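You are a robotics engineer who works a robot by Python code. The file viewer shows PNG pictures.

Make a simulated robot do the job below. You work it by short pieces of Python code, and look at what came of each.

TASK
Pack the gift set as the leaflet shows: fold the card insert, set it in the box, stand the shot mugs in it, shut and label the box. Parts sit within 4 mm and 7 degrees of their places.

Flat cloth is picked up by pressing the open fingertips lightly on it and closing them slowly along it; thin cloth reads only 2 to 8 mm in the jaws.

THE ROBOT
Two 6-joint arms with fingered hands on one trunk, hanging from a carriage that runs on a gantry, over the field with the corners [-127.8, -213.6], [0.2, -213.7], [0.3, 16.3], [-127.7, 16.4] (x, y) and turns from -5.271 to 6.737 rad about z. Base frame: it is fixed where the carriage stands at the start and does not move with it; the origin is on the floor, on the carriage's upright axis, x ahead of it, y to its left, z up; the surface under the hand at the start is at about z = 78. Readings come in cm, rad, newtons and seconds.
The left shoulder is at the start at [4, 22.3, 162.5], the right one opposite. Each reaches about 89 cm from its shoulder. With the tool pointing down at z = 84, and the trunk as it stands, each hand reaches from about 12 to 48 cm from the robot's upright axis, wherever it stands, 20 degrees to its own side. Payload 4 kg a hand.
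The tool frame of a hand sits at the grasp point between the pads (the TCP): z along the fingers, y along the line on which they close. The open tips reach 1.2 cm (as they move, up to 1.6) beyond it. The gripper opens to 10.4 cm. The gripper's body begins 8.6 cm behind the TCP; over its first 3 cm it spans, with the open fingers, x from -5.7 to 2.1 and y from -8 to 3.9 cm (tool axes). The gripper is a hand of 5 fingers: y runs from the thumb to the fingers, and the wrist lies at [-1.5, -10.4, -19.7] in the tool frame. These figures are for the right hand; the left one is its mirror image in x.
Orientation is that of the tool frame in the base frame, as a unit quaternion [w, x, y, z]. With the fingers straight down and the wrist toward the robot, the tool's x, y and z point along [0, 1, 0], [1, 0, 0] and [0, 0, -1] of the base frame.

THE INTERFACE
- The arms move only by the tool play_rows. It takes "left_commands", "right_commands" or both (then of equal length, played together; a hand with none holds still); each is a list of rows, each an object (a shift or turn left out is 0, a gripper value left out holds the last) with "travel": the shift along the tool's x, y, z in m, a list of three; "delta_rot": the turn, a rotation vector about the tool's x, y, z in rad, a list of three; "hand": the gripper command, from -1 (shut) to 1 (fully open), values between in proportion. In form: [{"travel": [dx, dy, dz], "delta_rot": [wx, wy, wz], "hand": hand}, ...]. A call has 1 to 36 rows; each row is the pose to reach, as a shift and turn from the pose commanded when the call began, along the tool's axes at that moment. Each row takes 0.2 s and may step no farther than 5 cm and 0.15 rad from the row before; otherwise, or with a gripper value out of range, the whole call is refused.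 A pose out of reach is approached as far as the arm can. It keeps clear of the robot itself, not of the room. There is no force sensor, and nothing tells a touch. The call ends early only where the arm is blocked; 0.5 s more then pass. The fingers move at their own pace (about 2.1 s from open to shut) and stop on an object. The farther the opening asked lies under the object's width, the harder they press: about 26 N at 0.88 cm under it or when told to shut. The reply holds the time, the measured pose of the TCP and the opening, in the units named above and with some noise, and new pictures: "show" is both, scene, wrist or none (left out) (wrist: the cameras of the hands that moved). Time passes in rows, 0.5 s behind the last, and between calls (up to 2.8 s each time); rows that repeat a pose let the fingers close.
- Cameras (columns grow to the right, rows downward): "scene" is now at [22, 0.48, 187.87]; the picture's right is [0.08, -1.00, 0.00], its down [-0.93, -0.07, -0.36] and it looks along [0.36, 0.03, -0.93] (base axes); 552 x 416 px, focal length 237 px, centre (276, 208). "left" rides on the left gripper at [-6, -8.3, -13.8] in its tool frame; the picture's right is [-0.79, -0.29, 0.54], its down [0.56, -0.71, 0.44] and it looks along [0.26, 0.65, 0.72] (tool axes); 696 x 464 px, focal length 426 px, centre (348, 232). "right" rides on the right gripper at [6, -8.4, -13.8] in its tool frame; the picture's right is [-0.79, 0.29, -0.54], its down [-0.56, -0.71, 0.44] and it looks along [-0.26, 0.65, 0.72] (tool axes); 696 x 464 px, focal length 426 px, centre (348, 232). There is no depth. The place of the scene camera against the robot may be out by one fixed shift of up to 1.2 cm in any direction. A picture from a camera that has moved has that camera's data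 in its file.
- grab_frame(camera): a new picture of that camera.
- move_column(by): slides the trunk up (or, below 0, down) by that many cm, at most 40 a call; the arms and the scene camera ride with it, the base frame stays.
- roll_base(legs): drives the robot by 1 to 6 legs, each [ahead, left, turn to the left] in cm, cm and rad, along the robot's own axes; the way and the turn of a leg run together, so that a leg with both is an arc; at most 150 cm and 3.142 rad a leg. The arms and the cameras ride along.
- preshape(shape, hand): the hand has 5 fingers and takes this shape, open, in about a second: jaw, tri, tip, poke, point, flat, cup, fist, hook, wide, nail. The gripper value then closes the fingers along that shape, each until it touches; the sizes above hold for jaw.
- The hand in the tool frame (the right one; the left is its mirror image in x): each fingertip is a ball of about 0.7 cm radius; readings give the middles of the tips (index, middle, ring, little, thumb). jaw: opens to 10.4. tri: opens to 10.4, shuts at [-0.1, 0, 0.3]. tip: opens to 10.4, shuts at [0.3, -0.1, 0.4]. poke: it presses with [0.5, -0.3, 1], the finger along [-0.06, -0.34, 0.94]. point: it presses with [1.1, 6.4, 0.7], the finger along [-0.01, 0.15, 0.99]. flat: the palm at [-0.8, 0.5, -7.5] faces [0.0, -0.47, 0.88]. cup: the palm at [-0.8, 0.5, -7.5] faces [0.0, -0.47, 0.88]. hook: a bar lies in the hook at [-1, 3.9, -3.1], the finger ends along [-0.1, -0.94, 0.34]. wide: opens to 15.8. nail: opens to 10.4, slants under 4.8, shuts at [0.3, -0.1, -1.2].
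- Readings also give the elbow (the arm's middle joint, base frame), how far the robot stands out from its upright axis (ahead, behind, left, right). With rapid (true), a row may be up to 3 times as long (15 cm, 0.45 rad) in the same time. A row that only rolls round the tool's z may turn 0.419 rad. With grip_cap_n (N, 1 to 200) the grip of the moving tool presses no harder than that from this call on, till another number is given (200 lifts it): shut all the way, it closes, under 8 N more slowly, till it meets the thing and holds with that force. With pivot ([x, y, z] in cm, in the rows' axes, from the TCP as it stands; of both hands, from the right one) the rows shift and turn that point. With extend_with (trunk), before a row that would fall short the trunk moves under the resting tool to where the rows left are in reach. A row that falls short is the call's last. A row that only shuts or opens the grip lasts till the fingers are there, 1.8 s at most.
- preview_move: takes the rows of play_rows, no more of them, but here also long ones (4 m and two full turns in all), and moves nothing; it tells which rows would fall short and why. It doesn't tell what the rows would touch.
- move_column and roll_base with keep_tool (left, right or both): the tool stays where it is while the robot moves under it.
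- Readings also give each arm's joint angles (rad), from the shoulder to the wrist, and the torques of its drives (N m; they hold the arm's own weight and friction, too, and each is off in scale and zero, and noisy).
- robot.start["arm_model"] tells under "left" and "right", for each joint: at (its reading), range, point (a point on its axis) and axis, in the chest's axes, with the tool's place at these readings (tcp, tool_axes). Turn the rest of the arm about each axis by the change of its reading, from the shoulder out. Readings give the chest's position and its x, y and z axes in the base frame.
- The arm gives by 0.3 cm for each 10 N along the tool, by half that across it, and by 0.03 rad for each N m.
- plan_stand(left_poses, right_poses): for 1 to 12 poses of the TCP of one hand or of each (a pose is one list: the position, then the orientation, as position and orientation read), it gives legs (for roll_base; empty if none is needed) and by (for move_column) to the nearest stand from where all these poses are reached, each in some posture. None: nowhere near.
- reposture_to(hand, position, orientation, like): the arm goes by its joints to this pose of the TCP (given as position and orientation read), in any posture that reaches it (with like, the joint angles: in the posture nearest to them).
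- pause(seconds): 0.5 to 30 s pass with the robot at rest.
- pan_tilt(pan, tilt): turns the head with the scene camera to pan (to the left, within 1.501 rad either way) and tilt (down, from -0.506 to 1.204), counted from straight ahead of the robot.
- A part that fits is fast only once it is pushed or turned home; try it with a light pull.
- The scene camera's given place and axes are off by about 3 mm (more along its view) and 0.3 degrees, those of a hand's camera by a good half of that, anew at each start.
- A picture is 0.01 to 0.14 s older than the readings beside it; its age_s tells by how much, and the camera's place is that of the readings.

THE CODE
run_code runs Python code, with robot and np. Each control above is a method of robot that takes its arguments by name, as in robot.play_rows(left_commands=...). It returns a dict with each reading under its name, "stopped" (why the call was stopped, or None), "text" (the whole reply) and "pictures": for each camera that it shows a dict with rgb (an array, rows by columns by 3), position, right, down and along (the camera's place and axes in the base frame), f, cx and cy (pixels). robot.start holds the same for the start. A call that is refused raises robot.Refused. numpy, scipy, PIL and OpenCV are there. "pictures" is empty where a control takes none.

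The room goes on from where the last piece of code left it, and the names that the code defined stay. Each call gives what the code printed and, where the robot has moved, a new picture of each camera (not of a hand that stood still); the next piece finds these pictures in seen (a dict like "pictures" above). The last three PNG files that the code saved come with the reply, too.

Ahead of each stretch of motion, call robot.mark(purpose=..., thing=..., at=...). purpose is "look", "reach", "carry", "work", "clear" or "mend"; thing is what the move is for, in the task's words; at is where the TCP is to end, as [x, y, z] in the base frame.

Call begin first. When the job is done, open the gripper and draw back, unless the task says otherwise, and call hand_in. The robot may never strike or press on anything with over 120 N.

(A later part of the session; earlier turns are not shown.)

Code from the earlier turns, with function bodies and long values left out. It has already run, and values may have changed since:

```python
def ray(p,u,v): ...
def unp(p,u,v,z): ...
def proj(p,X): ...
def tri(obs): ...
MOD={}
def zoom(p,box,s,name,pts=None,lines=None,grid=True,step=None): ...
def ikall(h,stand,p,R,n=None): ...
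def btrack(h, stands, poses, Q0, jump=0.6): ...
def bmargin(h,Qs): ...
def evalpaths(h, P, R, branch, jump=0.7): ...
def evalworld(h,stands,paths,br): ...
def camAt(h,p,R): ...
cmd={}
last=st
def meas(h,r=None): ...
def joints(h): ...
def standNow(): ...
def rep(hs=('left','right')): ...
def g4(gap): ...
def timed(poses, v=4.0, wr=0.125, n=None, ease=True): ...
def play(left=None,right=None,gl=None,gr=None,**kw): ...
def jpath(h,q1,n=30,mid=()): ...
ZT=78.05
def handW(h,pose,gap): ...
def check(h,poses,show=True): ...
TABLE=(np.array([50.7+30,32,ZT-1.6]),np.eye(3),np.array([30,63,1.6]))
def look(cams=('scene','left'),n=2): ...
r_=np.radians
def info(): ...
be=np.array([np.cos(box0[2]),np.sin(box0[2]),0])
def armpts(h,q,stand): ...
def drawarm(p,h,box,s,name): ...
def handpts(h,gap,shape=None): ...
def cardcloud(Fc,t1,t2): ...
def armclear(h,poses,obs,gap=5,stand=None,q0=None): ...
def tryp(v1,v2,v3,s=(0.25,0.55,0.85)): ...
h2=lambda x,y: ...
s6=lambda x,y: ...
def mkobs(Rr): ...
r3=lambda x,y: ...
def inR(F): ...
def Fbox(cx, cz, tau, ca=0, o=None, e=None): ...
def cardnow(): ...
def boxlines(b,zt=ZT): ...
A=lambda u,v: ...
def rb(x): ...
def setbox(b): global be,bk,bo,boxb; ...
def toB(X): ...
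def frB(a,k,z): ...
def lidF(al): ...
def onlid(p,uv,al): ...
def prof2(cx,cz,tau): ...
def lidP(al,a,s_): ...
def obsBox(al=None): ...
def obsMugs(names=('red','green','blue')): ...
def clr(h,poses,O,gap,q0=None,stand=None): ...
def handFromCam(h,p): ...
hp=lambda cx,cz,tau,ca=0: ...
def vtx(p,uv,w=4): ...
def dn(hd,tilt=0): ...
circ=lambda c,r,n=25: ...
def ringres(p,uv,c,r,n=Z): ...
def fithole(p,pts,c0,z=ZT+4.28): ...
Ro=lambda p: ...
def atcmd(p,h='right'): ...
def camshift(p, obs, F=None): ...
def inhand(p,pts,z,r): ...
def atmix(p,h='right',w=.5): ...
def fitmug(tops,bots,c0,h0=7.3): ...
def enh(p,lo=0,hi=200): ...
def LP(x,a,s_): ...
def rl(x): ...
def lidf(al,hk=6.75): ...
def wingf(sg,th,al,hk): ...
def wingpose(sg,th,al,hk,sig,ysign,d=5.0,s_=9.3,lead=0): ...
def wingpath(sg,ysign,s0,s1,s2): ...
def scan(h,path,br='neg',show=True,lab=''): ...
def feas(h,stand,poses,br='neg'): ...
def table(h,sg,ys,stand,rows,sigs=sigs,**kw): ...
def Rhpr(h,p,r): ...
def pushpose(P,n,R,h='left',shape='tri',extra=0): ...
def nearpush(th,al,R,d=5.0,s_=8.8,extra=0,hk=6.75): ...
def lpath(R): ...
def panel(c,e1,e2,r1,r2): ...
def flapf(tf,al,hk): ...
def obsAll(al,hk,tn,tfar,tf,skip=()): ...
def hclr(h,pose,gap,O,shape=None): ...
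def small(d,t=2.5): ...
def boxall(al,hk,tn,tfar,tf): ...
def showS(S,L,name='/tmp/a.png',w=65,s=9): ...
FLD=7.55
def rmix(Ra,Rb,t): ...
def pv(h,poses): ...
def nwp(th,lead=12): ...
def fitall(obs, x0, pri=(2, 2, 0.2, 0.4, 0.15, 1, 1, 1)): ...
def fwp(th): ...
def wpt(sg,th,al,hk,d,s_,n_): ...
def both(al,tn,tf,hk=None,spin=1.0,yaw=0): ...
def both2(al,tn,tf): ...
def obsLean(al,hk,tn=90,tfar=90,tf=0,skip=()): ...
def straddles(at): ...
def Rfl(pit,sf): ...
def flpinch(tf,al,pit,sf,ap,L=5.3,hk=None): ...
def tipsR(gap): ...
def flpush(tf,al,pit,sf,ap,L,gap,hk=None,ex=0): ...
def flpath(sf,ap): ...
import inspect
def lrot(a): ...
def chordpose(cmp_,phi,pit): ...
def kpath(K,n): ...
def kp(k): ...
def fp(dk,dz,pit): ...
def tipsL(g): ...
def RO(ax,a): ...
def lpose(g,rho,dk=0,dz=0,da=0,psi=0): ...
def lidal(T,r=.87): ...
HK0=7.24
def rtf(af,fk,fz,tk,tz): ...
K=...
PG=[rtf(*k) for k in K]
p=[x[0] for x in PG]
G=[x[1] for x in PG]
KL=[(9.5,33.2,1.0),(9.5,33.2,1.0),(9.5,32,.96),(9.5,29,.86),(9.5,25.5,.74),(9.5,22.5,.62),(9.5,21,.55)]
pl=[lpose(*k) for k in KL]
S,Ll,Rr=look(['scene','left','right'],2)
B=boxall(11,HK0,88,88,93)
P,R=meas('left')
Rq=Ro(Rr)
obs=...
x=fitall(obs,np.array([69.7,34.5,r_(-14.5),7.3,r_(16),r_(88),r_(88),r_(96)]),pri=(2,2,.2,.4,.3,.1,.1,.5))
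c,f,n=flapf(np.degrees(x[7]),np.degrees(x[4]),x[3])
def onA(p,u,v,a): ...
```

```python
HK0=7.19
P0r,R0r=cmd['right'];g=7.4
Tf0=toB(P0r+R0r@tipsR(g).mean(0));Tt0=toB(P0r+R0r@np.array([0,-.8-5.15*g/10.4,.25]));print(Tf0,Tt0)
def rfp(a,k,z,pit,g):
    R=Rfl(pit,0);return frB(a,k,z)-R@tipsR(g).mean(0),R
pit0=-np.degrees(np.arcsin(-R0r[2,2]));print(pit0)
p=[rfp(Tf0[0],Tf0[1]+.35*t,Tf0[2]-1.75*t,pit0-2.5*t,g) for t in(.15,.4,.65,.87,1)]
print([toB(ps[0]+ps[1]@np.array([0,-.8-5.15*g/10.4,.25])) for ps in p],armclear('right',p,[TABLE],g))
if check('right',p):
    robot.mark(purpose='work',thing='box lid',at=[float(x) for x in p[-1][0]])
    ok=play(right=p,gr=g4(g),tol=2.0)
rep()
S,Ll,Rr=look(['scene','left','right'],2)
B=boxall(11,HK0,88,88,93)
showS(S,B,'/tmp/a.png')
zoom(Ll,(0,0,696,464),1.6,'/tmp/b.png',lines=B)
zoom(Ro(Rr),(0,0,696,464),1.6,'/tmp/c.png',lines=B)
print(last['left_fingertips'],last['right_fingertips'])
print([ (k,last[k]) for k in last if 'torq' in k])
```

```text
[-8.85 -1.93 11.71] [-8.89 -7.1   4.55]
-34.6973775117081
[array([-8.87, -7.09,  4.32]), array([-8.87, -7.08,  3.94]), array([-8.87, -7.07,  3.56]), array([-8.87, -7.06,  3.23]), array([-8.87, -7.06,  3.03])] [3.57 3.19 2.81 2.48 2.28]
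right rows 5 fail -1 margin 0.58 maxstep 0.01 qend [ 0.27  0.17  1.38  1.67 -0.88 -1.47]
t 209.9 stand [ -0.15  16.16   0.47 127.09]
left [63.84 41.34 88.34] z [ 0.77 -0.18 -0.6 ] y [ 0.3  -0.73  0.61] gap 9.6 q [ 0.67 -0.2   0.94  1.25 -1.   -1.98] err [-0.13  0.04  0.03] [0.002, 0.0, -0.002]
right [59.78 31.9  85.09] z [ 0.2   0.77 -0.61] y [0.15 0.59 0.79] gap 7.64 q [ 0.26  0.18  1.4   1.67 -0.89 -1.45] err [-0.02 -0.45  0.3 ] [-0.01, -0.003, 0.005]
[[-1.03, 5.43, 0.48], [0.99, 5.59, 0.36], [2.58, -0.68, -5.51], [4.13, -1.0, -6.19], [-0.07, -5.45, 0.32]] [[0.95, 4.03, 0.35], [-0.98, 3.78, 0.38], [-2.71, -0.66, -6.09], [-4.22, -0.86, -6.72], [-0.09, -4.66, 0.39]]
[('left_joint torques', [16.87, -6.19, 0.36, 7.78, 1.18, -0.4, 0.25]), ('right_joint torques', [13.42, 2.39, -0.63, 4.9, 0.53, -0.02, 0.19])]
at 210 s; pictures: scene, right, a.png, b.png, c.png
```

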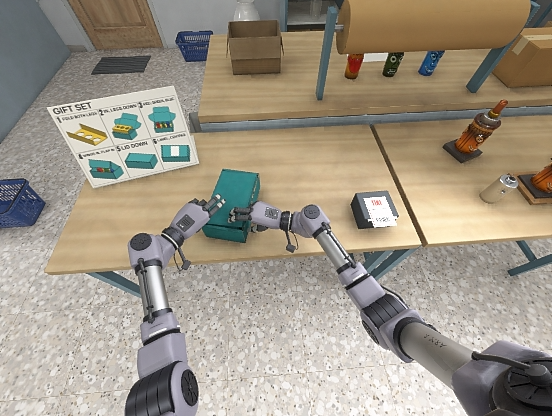

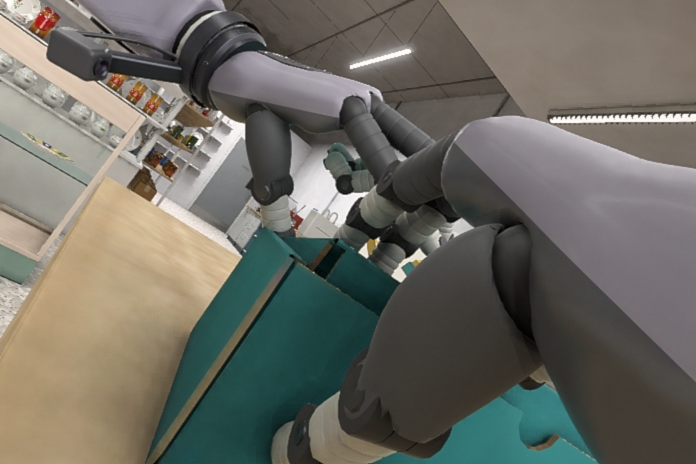

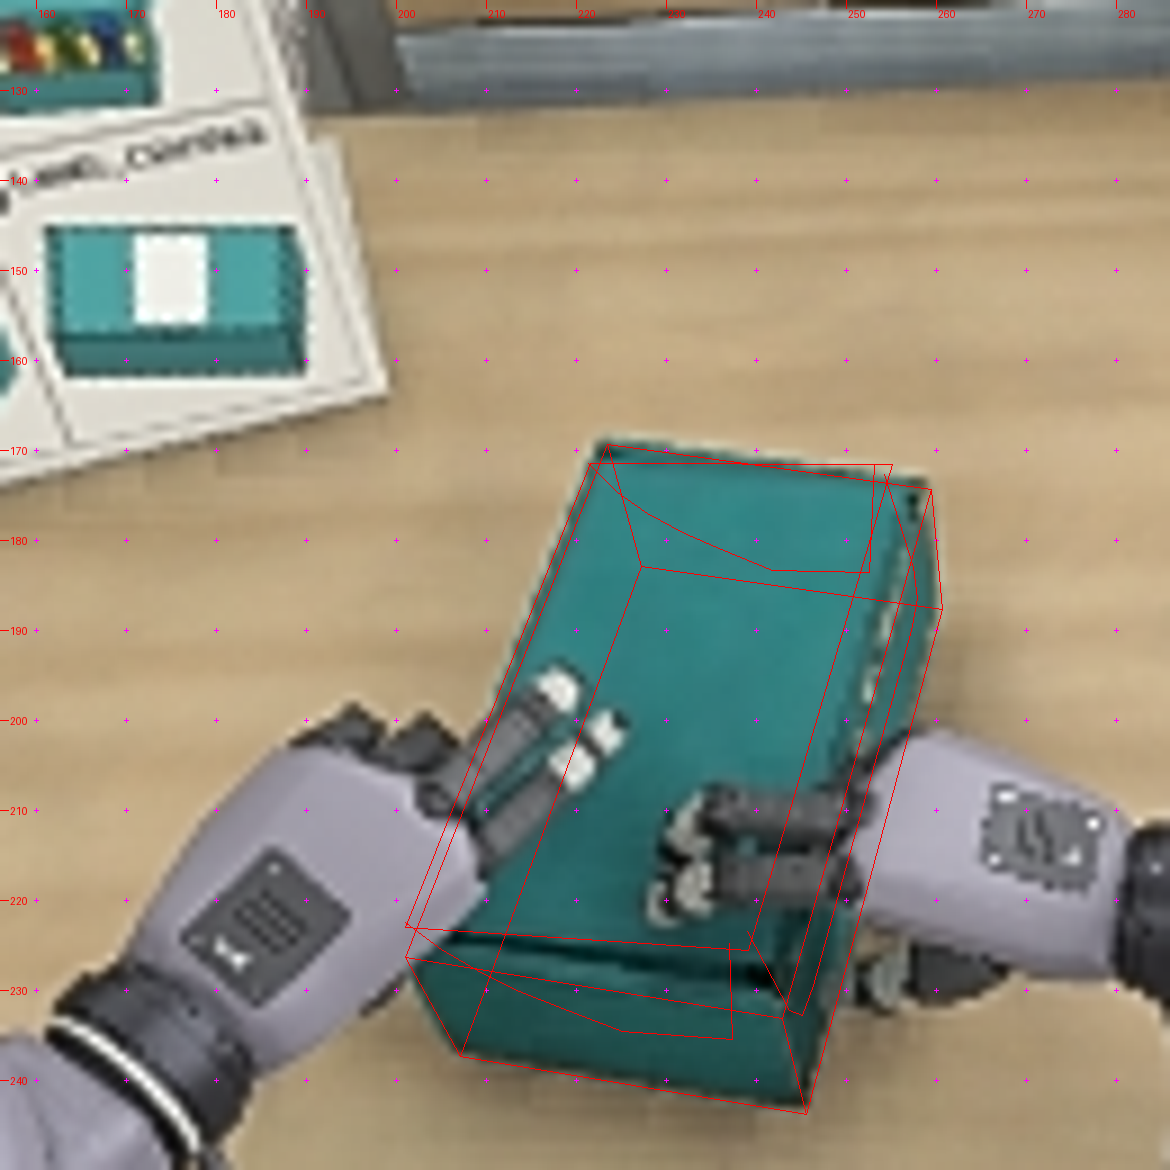

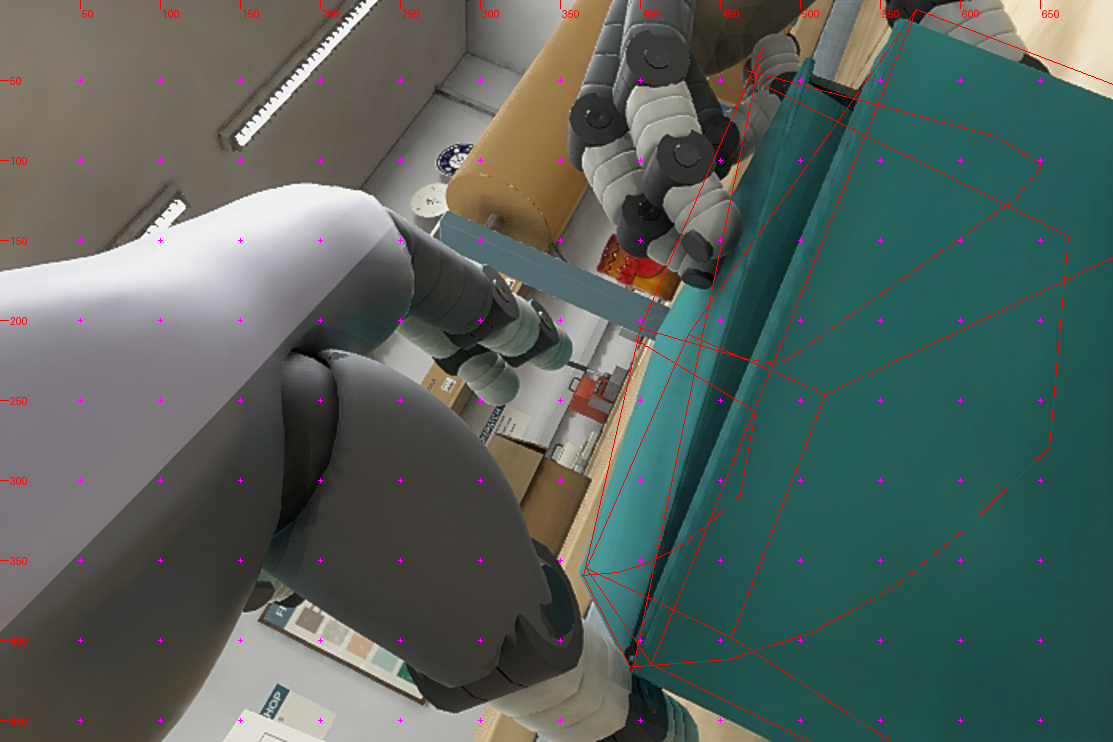

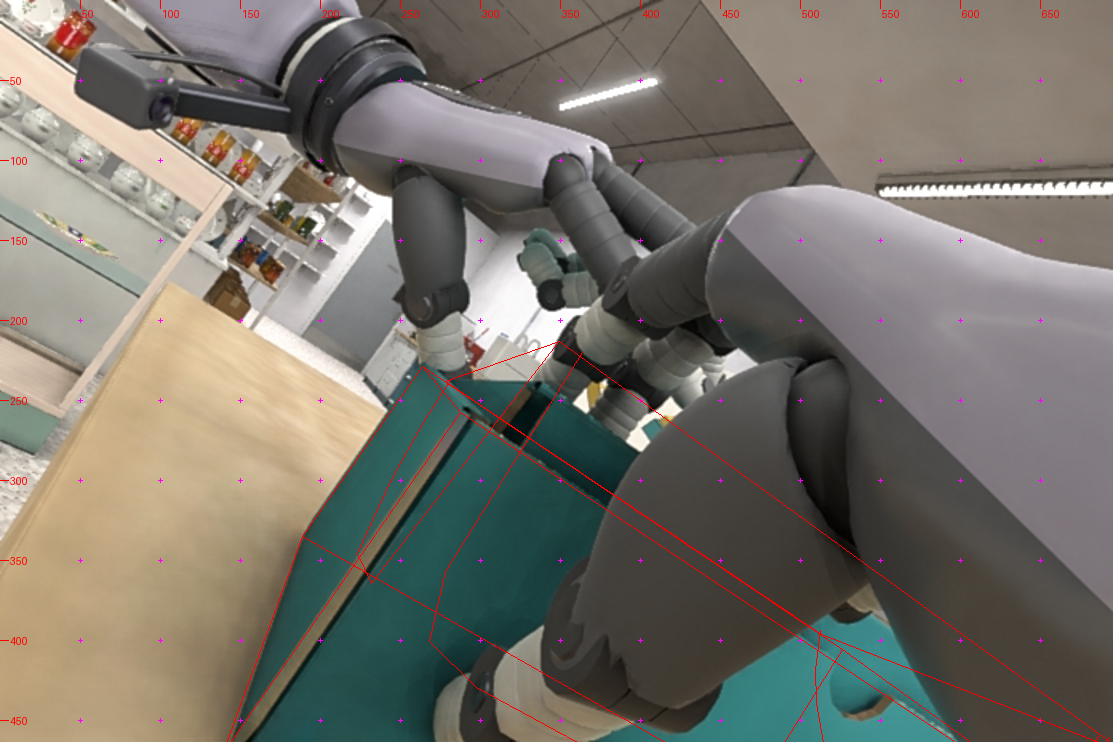

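```python
zoom(Ll,(350,364,500,464),7,'/tmp/c.png')
zoom(Ll,(470,0,620,130),7,'/tmp/a.png')
P,R=meas('right');print([toB(P+R@np.array(t)) for t in last['right_fingertips']])
P,R=meas('left');print([toB(P+R@np.array(t)) for t in last['left_fingertips']])
```

```text
[array([-9.75, -2.26, 10.01]), array([-7.82, -2.38,  9.8 ]), array([ -6.05, -10.21,  10.26]), array([ -4.54, -10.82,  10.49]), array([-8.65, -7.54,  3.12])]
[array([-4.61,  0.94, 12.8 ]), array([-3.88,  2.4 , 14.  ]), array([-10.96,   7.5 ,  14.52]), array([-11.08,   8.89,  15.53]), array([-9.58,  8.54,  6.73])]
at 210 s; pictures: c.png, a.png
```

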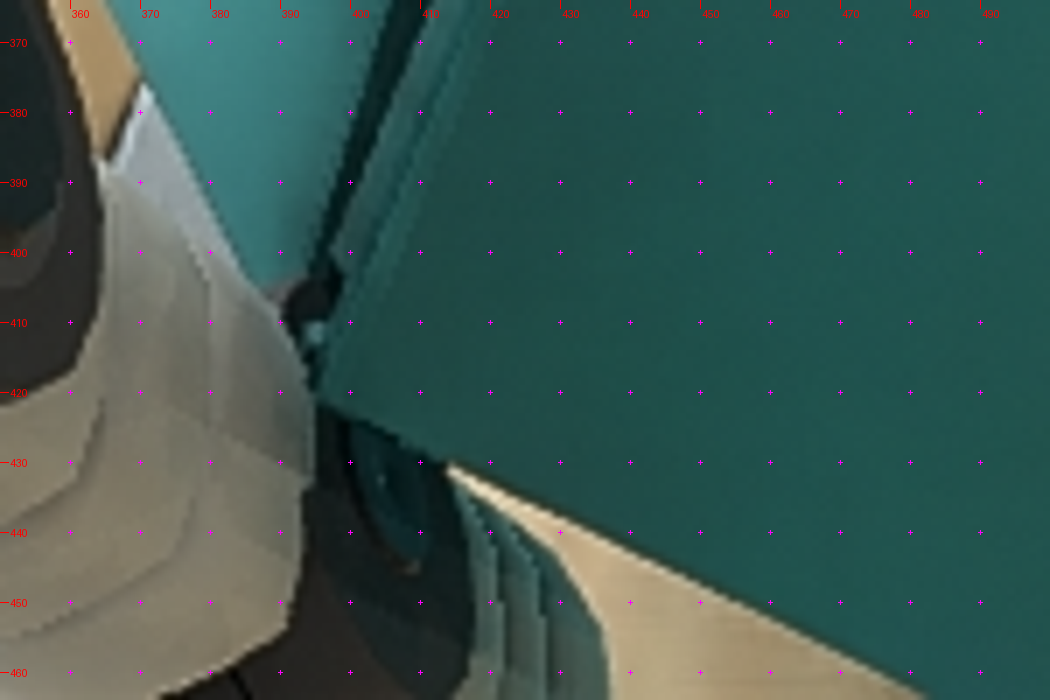

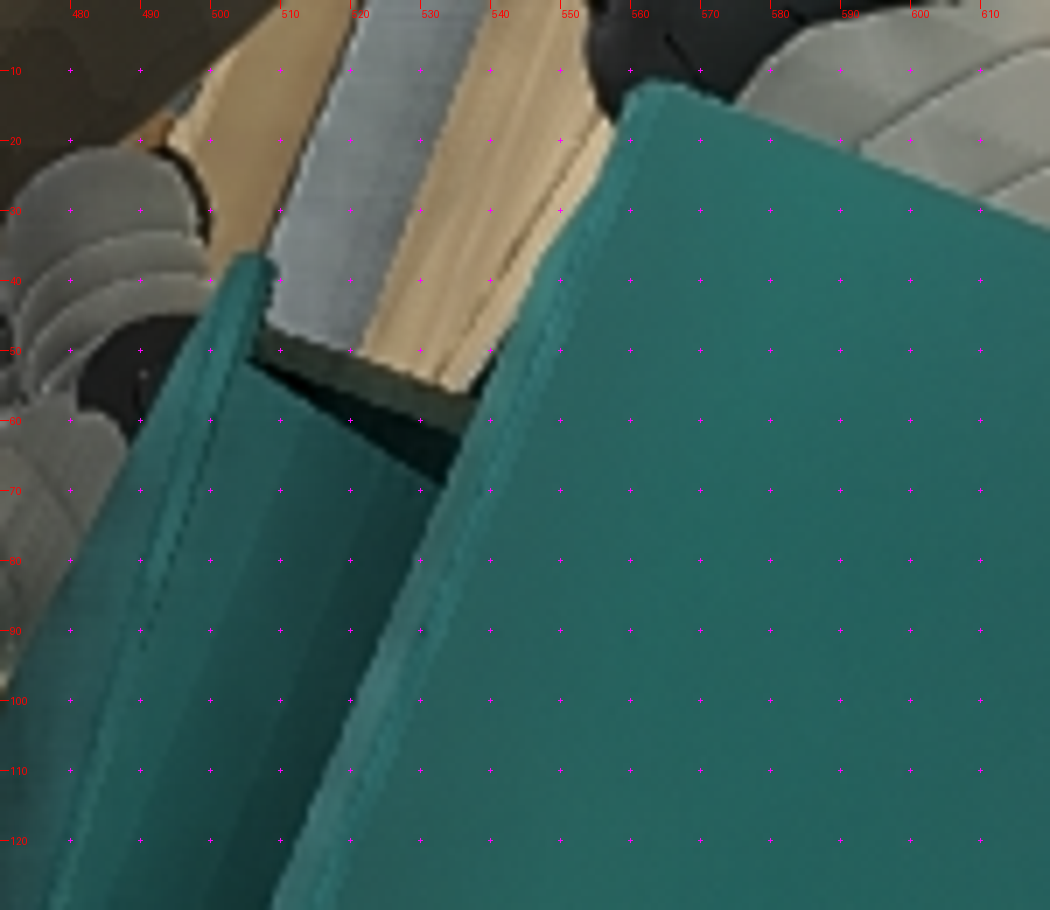

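```python
lc=onA(Ll,506,37,-11.2);print('lid corner',lc,'wall',onA(Ll,564,12,-12.35))
dz=(lc[2]-8.3)*9.3/13.3+.4;print(dz)
Tf0=toB(cmd['right'][0]+cmd['right'][1]@tipsR(g).mean(0));pit0=-np.degrees(np.arcsin(-cmd['right'][1][2,2]))
p=[rfp(Tf0[0],Tf0[1]+.12*t,Tf0[2]-dz*t,pit0-1.5*t,g) for t in(.2,.5,.8,1)]
print([toB(ps[0]+ps[1]@np.array([0,-.8-5.15*g/10.4,.25])) for ps in p],armclear('right',p,[TABLE],g))
if check('right',p):
    robot.mark(purpose='work',thing='box lid',at=[float(x) for x in p[-1][0]])
    ok=play(right=p,tol=2.0)
rep()
S,Ll,Rr=look(['scene','left','right'],2)
zoom(S,(195,150,270,250),11,'/tmp/a.png')
zoom(Ll,(340,0,696,464),2.4,'/tmp/b.png')
zoom(Rr,(200,150,620,464),3,'/tmp/c.png')
print(last['left_fingertips'],last['right_fingertips'])
print([ (k,last[k]) for k in last if 'torq' in k])
```

```text
lid corner [-11.2   -5.91   9.65] wall [-12.35  -6.6    8.32]
1.341275962326441
[array([-8.87, -7.07,  2.79]), array([-8.87, -7.09,  2.44]), array([-8.87, -7.11,  2.08]), array([-8.87, -7.12,  1.84])] [2.04 1.69 1.33 1.09]
right rows 4 fail -1 margin 0.57 maxstep 0.01 qend [ 0.27  0.17  1.35  1.65 -0.89 -1.48]
t 211.1 stand [ -0.16  16.28   0.47 127.12]
left [63.9  41.11 88.34] z [ 0.77 -0.18 -0.6 ] y [ 0.3  -0.73  0.61] gap 9.3 q [ 0.67 -0.2   0.94  1.25 -1.   -1.98] err [-0.07 -0.19  0.03] [0.002, 0.0, -0.002]
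right [59.9  32.04 84.02] z [ 0.19  0.76 -0.62] y [0.15 0.6  0.78] gap 7.64 q [ 0.27  0.18  1.36  1.66 -0.89 -1.47] err [ 0.1  -0.35  0.49] [0.003, -0.004, 0.007]
[[-1.03, 5.43, 0.48], [0.99, 5.59, 0.36], [2.58, -0.68, -5.51], [4.13, -1.0, -6.19], [0.02, -5.35, 0.36]] [[0.83, 4.09, 0.44], [-1.0, 3.89, 0.41], [-2.71, -0.66, -6.09], [-4.22, -0.86, -6.72], [0.01, -4.59, 0.45]]
[('left_joint torques', [17.29, -5.44, 0.31, 7.37, 1.0, -0.43, 0.22]), ('right_joint torques', [12.41, 2.2, -0.63, 3.47, -0.02, -0.05, 0.17])]
at 211 s; pictures: scene, right, a.png, b.png, c.png
```

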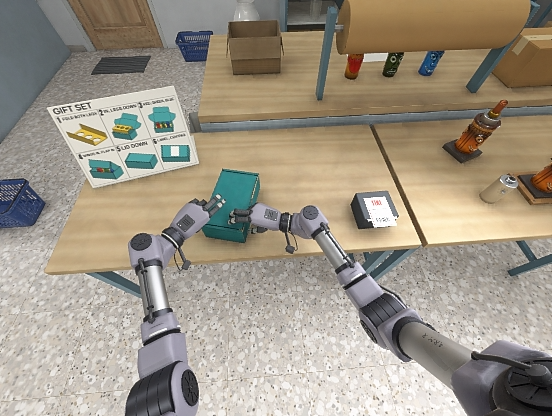

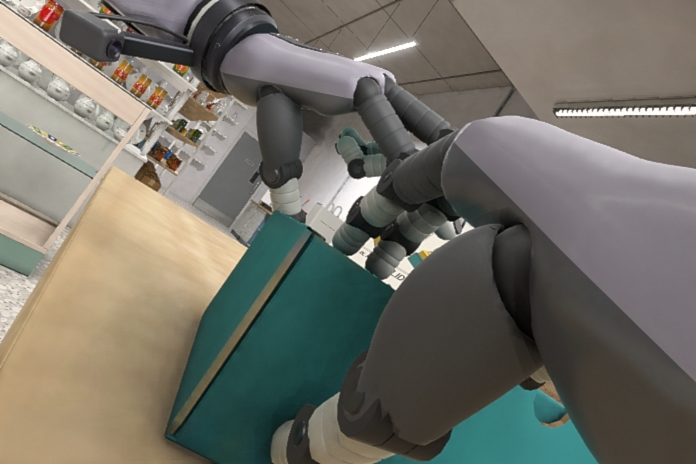

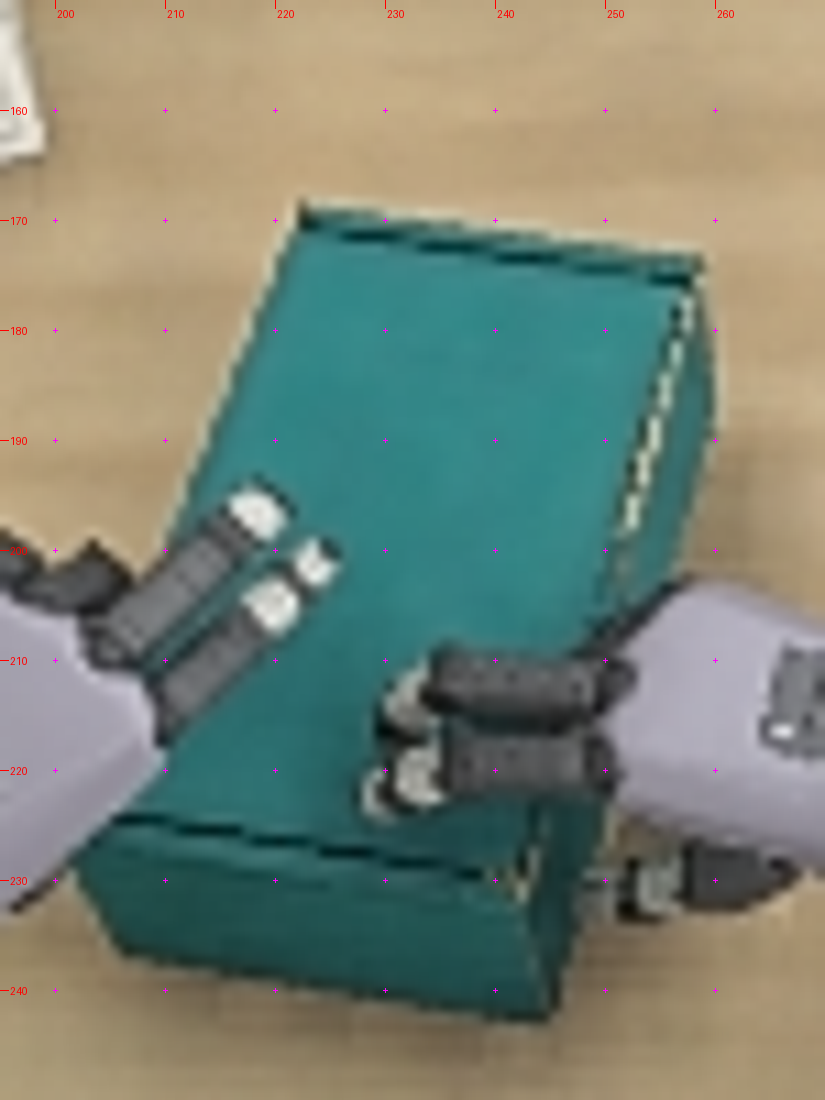

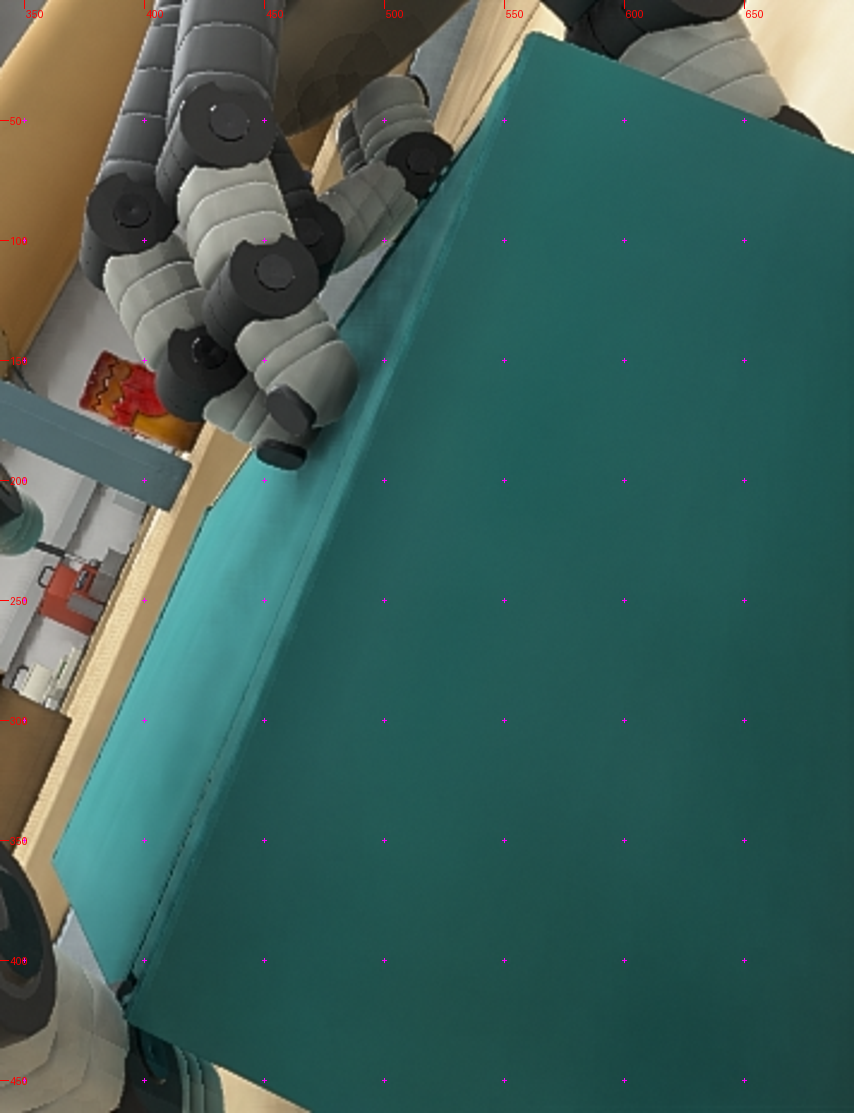

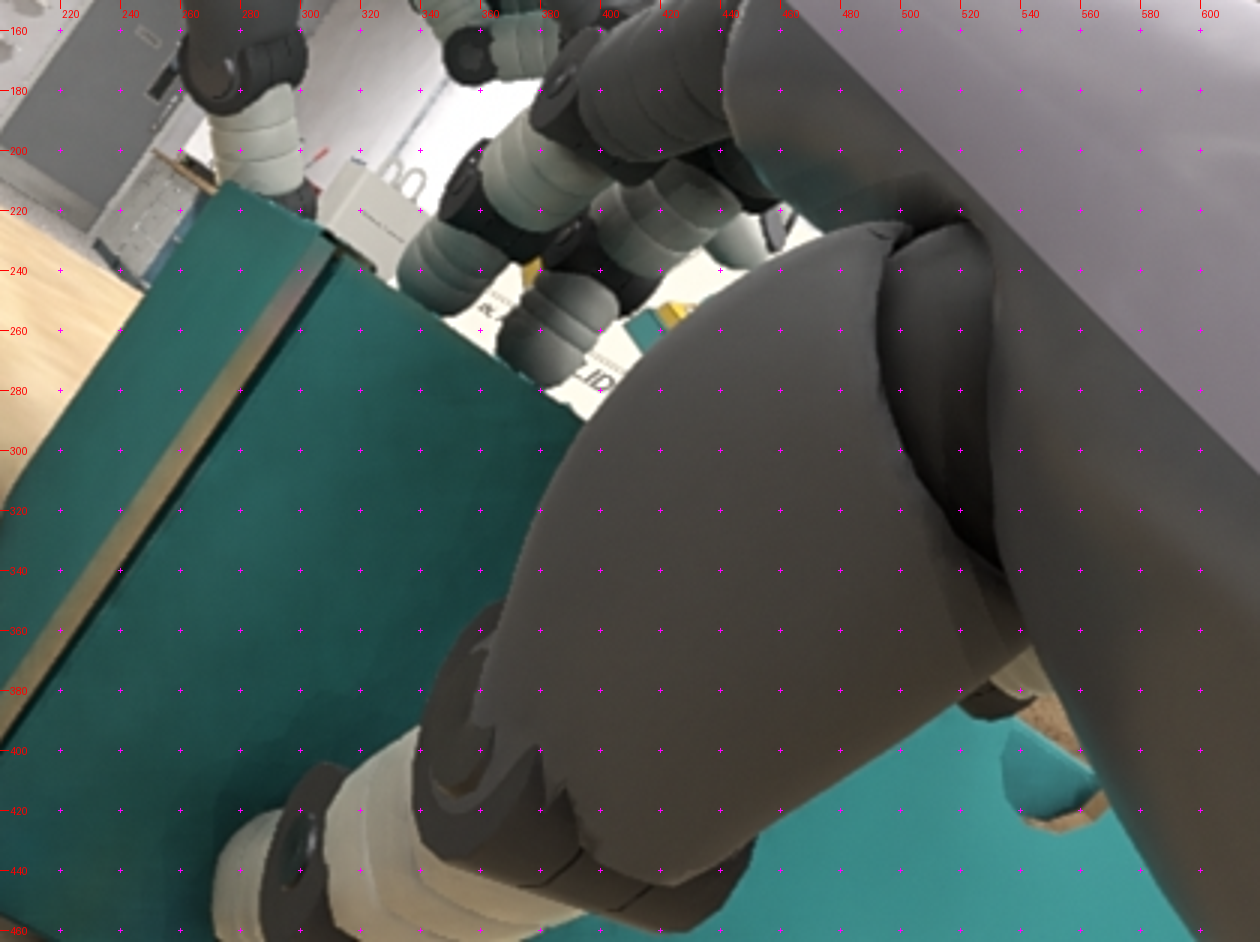

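```python
S,=look(['scene'],6)
zoom(S,(340,180,410,240),15,'/tmp/a.png')
zoom(S,(145,125,205,170),15,'/tmp/b.png')
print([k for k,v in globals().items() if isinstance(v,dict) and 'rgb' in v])
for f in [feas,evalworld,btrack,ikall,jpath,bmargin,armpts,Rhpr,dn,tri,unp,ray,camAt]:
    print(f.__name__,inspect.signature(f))
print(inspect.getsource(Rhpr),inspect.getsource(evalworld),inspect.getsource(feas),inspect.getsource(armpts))
```

```text
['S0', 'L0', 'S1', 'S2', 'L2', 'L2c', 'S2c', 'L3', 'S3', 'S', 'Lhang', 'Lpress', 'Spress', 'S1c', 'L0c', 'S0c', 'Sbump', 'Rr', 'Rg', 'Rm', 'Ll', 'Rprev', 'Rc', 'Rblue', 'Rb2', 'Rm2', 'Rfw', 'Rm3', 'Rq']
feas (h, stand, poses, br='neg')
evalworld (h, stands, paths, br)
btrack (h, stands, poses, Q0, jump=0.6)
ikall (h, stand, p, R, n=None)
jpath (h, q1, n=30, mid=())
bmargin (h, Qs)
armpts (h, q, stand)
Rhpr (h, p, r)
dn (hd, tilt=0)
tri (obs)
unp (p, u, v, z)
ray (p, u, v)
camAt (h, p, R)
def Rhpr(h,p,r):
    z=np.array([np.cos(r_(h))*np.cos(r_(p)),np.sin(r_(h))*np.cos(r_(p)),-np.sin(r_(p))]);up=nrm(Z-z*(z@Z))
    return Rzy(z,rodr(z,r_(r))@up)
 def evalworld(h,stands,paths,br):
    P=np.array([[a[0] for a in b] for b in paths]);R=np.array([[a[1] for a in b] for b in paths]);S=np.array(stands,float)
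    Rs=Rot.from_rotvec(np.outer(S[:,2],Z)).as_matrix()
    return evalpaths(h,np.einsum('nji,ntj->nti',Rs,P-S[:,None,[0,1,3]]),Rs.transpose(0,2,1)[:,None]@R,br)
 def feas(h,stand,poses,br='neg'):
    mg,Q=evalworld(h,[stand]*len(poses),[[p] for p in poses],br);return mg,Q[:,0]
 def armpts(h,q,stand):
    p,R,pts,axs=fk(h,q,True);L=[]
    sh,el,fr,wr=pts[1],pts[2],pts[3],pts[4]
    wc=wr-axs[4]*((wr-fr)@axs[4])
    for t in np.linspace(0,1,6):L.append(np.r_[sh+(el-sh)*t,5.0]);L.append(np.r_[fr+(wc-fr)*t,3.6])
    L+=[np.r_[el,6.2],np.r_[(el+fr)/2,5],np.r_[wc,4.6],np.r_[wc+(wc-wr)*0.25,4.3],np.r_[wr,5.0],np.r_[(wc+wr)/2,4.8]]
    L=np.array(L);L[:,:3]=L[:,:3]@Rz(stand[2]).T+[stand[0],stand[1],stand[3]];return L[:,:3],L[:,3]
at 211 s; pictures: a.png, b.png
```

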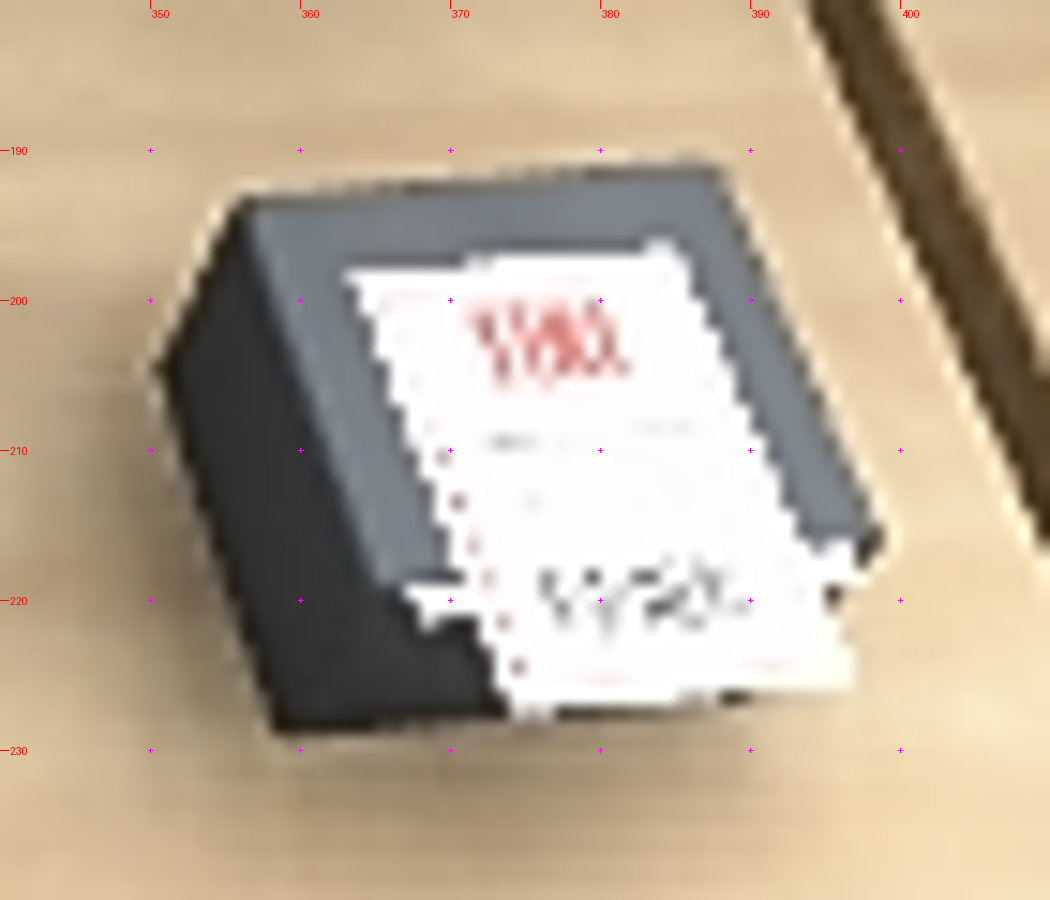

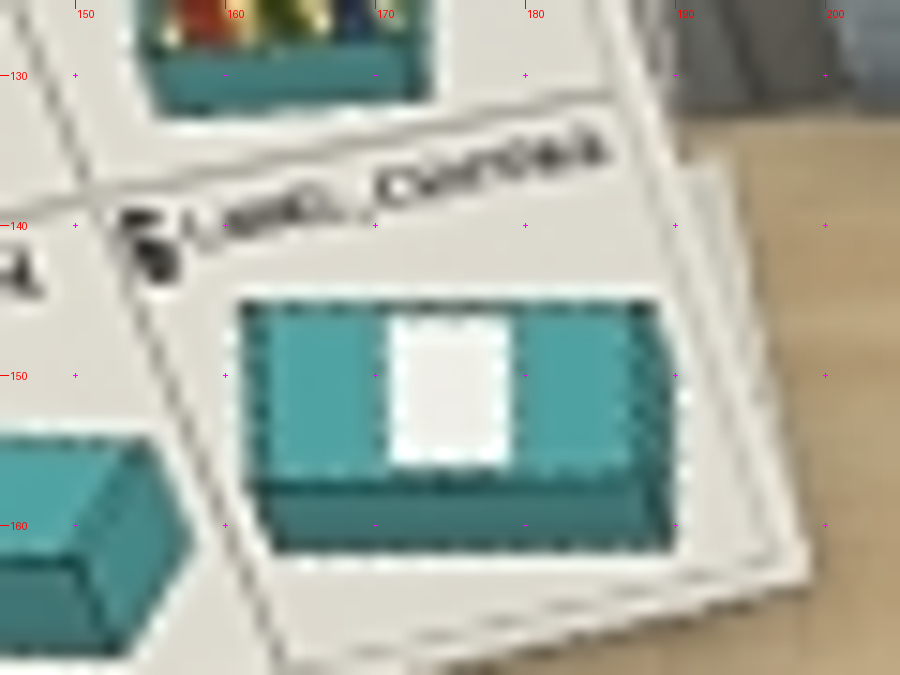

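```python
b1=unp(S,350.3,204.5,ZT);b2=unp(S,358.3,228.7,ZT);print('bottom',b1,b2)
for z in (85.0,85.6,86.2):print(z,'top',[np.round(unp(S,*uv,z)[:2],2).tolist() for uv in((356.3,193.5),(387.5,190.7),(398.7,215.5),(365.2,219))],'label',[np.round(unp(S,*uv,z)[:2],2).tolist() for uv in((363,198),(385.2,196.2),(396.7,225.8),(374,227.5))],'bar',[np.round(unp(S,*uv,z)[:2],2).tolist() for uv in((367,219),(368.2,221.7),(396.5,216),(397.6,218.7))])
obs=[(S,('b',-12.35,-6.93,0),(245,243)),(S,('b',-12.35,6.93,0),(206.2,236.7)),(S,('b',12.35,-6.93,8.3),(258.8,173.6)),(S,('b',12.35,6.93,8.3),(222.3,168.5)),(S,('b',-12.35,-6.93,8.3),(242.3,232.5))]
x=fitall(obs,np.array([69.6,34.8,r_(-14.5),6.65,0,r_(88),r_(88),r_(90)]),pri=(2,2,.2,.1,.03,.1,.1,.1))
st=standNow()
for pit in(0,10,20,25,30,35,45):
    pd=(np.array([55.6,-15,85.6]),Rhpr(0,pit,0));pb=(frB(0,-5.2,10),Rhpr(np.degrees(boxb[2])+90,pit,0))
    for br in('neg','pos'):
        mg,Q=feas('right',st,[pd,(pd[0]+[-6,0,2],pd[1]),(pd[0]+[0,0,8],pd[1]),pb],br);print(pit,br,np.round(mg,2),Q[0],Q[3])
```

```text
bottom [69.09 -9.09 78.05] [58.63 -9.39 78.05]
85.0 top [[69.18, -9.43], [69.54, -20.98], [59.07, -21.29], [58.6, -9.66]] label [[67.07, -11.28], [67.23, -19.36], [55.28, -19.24], [55.24, -11.62]] bar [[58.56, -10.25], [57.51, -10.36], [58.94, -20.49], [57.88, -20.48]]
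85.6 top [[68.76, -9.14], [69.12, -20.59], [58.74, -20.9], [58.28, -9.37]] label [[66.67, -10.98], [66.82, -18.98], [54.99, -18.87], [54.94, -11.32]] bar [[58.23, -9.96], [57.2, -10.07], [58.61, -20.1], [57.56, -20.1]]
86.2 top [[68.34, -8.86], [68.7, -20.2], [58.41, -20.52], [57.95, -9.08]] label [[66.27, -10.68], [66.42, -18.61], [54.69, -18.5], [54.65, -11.02]] bar [[57.91, -9.67], [56.88, -9.77], [58.28, -19.72], [57.24, -19.72]]
res [-0.1  0.2  0.5  0.3 -0.4 -0.2  0.5  0.3 -0.4 -0.5]
box [69.82 34.82] yaw -14.3 hk 6.65 al,near,far,flap [ 0. 88. 88. 90.] sd [0.12 0.11] 0.1 [0.46 1.72 5.73 5.73 5.73]
0 neg [-1.   -1.    0.08 -1.  ] [-0.57  0.73  0.71  2.86 -1.73 -2.78] [ 0.6   0.24  0.53  2.59 -1.43 -2.17]
0 pos [ 0.72  0.58  0.58 -1.  ] [-0.37  0.4   1.31  0.74  1.29 -0.3 ] [ 0.59  0.25  0.54  2.59 -1.43 -2.17]
10 neg [-1.    0.08  0.19 -1.  ] [-0.74  0.85  0.85  2.86 -1.57 -2.81] [ 0.64  0.26  0.53  2.44 -1.35 -2.12]
10 pos [ 0.65  0.45  0.45 -1.  ] [-0.51  0.47  1.56  0.94  1.08 -0.46] [ 0.8   0.26  0.2   2.42 -1.49 -2.23]
20 neg [ 0.11  0.19  0.31 -1.  ] [-0.58  0.69  1.37 -2.02 -1.07  2.89] [ 0.86  0.27  0.18  2.24 -1.37 -2.18]
20 pos [ 0.53  0.33  0.32 -1.  ] [-0.62  0.59  1.77  1.25  0.95 -0.67] [ 0.77  0.28  0.36  2.25 -1.31 -2.11]
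25 neg [0.18 0.25 0.31 0.67] [-0.63  0.73  1.44 -1.92 -0.99  2.82] [ 0.63  0.29  0.7   2.15 -1.15 -1.91]
25 pos [0.47 0.28 0.25 0.  ] [-0.68  0.67  1.86  1.43  0.92 -0.78] [ 0.79  0.17  0.04 -0.92  1.36  0.74]
30 neg [0.25 0.27 0.24 0.69] [-0.68  0.77  1.51 -1.81 -0.92  2.75] [ 0.57  0.29  0.89  2.01 -1.05 -1.75]
30 pos [0.43 0.22 0.17 0.36] [-0.73  0.77  1.94  1.63  0.92 -0.88] [ 0.64  0.18  0.4  -1.01  1.19  0.94]
35 neg [0.33 0.22 0.14 0.68] [-0.72  0.82  1.58 -1.68 -0.87  2.67] [ 0.53  0.28  1.02  1.86 -1.   -1.6 ]
35 pos [0.38 0.17 0.03 0.5 ] [-0.77  0.88  2.    1.82  0.95 -0.96] [ 0.59  0.2   0.53 -1.12  1.11  1.07]
45 neg [ 0.35  0.11 -1.    0.65] [-0.8   0.92  1.69 -1.4  -0.79  2.5 ] [ 0.51  0.25  1.18  1.53 -0.98 -1.32]
45 pos [ 0.31  0.05 -1.    0.63] [-0.85  1.14  2.08  2.17  1.02 -1.02] [ 0.56  0.23  0.7  -1.36  1.01  1.31]
at 211 s; pictures: none, as the robot has not moved
```

```python
HK0=6.65
LC=[frB(a,k,8.45) for a in(-3.85,3.85) for k in(-5.9,5.9)]
def hidden(h,pose,gap,cam,X):
    P,r=handW(h,pose,gap);o=np.array(cam['position']);d=X-o;L=np.linalg.norm(d);d/=L;t=(P-o)@d;m=(t>3)&(t<L);dist=np.linalg.norm(P-o-np.outer(t,d),axis=1)-r
    return dist[m].min() if m.any() else 9
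res=[]
for hd in(-45,-35,-25,-14,0):
  for pit in(45,55,65,75):
    for rl in(-20,0,20):
      for (a,k,z) in[(-1,7,15),(-3,7,15),(0,8,16),(2,8,15),(-1,9,17)]:
        ps=(frB(a,k,z),Rhpr(hd,pit,rl));cam=camAt('left',*ps);uv=np.array([proj(cam,X) for X in LC])
        mgn=min(uv[:,0].min(),696-uv[:,0].max(),uv[:,1].min(),464-uv[:,1].max());hid=min(hidden('left',ps,0,cam,X) for X in LC)
        if mgn>5 and hid>0:res.append((hd,pit,rl,a,k,z,mgn,hid))
print(len(res))
poses=[(frB(*r[3:6]),Rhpr(*r[:3])) for r in res];mg,Q=feas('left',st,poses,'neg');mg2,Q2=feas('left',st,[(frB(0,3,9.5),ps[1]) for ps in poses],'neg')
q0=joints('left');print(q0)
for i in np.argsort([np.abs(q-q0).sum()+(9 if min(m,m2)<.15 else 0) for q,m,m2 in zip(Q,mg,mg2)])[:12]:print(np.round(res[i],1),round(mg[i],2),round(mg2[i],2),Q[i])
```

```text
55
[ 0.67 -0.2   0.94  1.25 -1.   -1.98]
[-35.   45.   20.   -3.    7.   15.   59.3   1.8] -1.0 -1.0 [ 0.91 -0.18  0.74  1.22 -1.1  -1.64]
[-35.   45.   20.   -1.    7.   15.   30.2   2.3] -1.0 -1.0 [ 0.92 -0.19  0.72  1.2  -1.06 -1.63]
[-45.   45.    0.   -3.    7.   15.   26.1   1.3] -1.0 -1.0 [ 0.89 -0.17  0.75  1.25 -1.06 -1.41]
[-45.   45.   20.   -1.    7.   15.   60.5   2.1] -1.0 -1.0 [ 0.99 -0.17  0.62  1.24 -1.2  -1.71]
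[-45.   45.   20.   -3.    7.   15.   59.9   1.6] -1.0 -1.0 [ 0.98 -0.15  0.63  1.26 -1.24 -1.72]
[-45.   45.   20.    0.    8.   16.   32.2   3. ] -1.0 -1.0 [ 1.02 -0.17  0.6   1.23 -1.18 -1.7 ]
[-45.   45.   20.   -1.    9.   17.   32.7   3.3] -1.0 -1.0 [ 1.03 -0.15  0.6   1.25 -1.22 -1.7 ]
[-35.   55.   20.   -1.    7.   15.   55.1   1.7] -1.0 -1.0 [ 0.92 -0.25  0.8   0.94 -1.08 -1.44]
[-25.   45.   20.   -3.    7.   15.   28.1   2.2] -1.0 -1.0 [ 1.11 -0.18  0.3   1.4  -0.92 -1.9 ]
[-35.   55.   20.    0.    8.   16.   12.    2.7] -1.0 -1.0 [ 0.94 -0.24  0.78  0.94 -1.07 -1.42]
[-35.   55.   20.   -1.    9.   17.   15.6   3. ] -1.0 -1.0 [ 0.96 -0.22  0.79  0.96 -1.11 -1.42]
[-45.   55.   20.   -3.    7.   15.   75.5   0.9] -1.0 -1.0 [ 0.97 -0.2   0.73  1.03 -1.27 -1.54]
at 211 s; pictures: none, as the robot has not moved
```

```python
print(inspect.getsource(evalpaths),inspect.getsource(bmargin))
for r in[(-35,45,20,-1,7,15),(-35,55,20,-1,7,15),(-35,50,20,-2,6,14.5),(-30,45,30,-2,6,14.5)]:
    ps=(frB(*r[3:6]),Rhpr(*r[:3]));pe=(frB(0,2,9.4),ps[1]);print(r,end=' ');check('left',timed([cmd['left'],ps,pe],v=2,wr=.1))
print(np.degrees(np.arctan2(cmd['left'][1][1,2],cmd['left'][1][0,2])),np.degrees(np.arcsin(-cmd['left'][1][2,2])))
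```

```text
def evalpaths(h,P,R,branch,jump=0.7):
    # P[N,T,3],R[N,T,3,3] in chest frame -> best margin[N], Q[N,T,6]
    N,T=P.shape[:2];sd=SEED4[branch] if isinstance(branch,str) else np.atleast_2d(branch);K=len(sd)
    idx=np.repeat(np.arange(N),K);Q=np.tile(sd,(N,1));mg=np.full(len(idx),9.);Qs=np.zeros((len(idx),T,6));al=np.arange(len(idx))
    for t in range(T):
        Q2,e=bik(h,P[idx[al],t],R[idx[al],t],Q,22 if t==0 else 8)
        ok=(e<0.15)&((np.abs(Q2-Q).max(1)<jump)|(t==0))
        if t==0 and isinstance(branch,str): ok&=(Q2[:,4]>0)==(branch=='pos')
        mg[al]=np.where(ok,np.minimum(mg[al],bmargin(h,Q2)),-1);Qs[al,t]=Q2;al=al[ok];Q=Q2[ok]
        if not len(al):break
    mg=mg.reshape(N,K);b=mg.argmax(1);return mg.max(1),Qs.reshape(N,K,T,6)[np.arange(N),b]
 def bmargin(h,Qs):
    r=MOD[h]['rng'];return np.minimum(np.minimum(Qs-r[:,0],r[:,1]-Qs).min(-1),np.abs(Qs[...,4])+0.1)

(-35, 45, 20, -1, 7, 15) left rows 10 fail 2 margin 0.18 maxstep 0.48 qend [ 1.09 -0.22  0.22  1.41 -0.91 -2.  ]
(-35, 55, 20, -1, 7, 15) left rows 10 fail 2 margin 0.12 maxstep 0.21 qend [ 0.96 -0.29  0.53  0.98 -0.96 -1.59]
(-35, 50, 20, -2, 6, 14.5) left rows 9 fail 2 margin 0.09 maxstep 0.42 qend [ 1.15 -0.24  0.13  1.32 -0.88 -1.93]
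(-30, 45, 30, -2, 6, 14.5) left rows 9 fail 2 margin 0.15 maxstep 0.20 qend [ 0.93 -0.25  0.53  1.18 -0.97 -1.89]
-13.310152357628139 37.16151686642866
at 211 s; pictures: none, as the robot has not moved
```

```python
res=[];paths=[]
for hd in(-30,-22,-14,-5,5):
  for pit in(35,42,50,58):
    for rl in(-15,0,15,30,45):
        R=Rhpr(hd,pit,rl);ps=(frB(-2.5,6.5,13.5),R);pe=(frB(0,2,9.3),R)
        res.append((hd,pit,rl));paths.append(timed([cmd['left'],ps],n=8,ease=False)+timed([ps,pe],n=4,ease=False))
out=[]
for r,pa in zip(res,paths):
    Qs,fail=btrack('left',[st],pa,[joints('left')],jump=.6)
    if fail[0]<0:
        ps=pa[7];cam=camAt('left',*ps);uv=np.array([proj(cam,X) for X in LC])
        mgn=min(uv[:,0].min(),696-uv[:,0].max(),uv[:,1].min(),464-uv[:,1].max());hid=min(hidden('left',ps,0,cam,X) for X in LC)
        out.append((r,round(bmargin('left',Qs).min(),2),Qs[7,0],Qs[-1,0],round(mgn),round(hid,1),round(toB(cam['position'])[2],1)))
for o in out:
    if o[3][2]>.45 and o[2][2]>.45 and o[1]>.1:print(o)
print(MOD['left']['rng'])
```

```text
[[-1.15  2.97]
 [-0.4   2.57]
 [ 0.03  2.51]
 [-2.86  2.86]
 [-2.01  2.01]
 [-3.    3.  ]]
at 211 s; pictures: none, as the robot has not moved
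```

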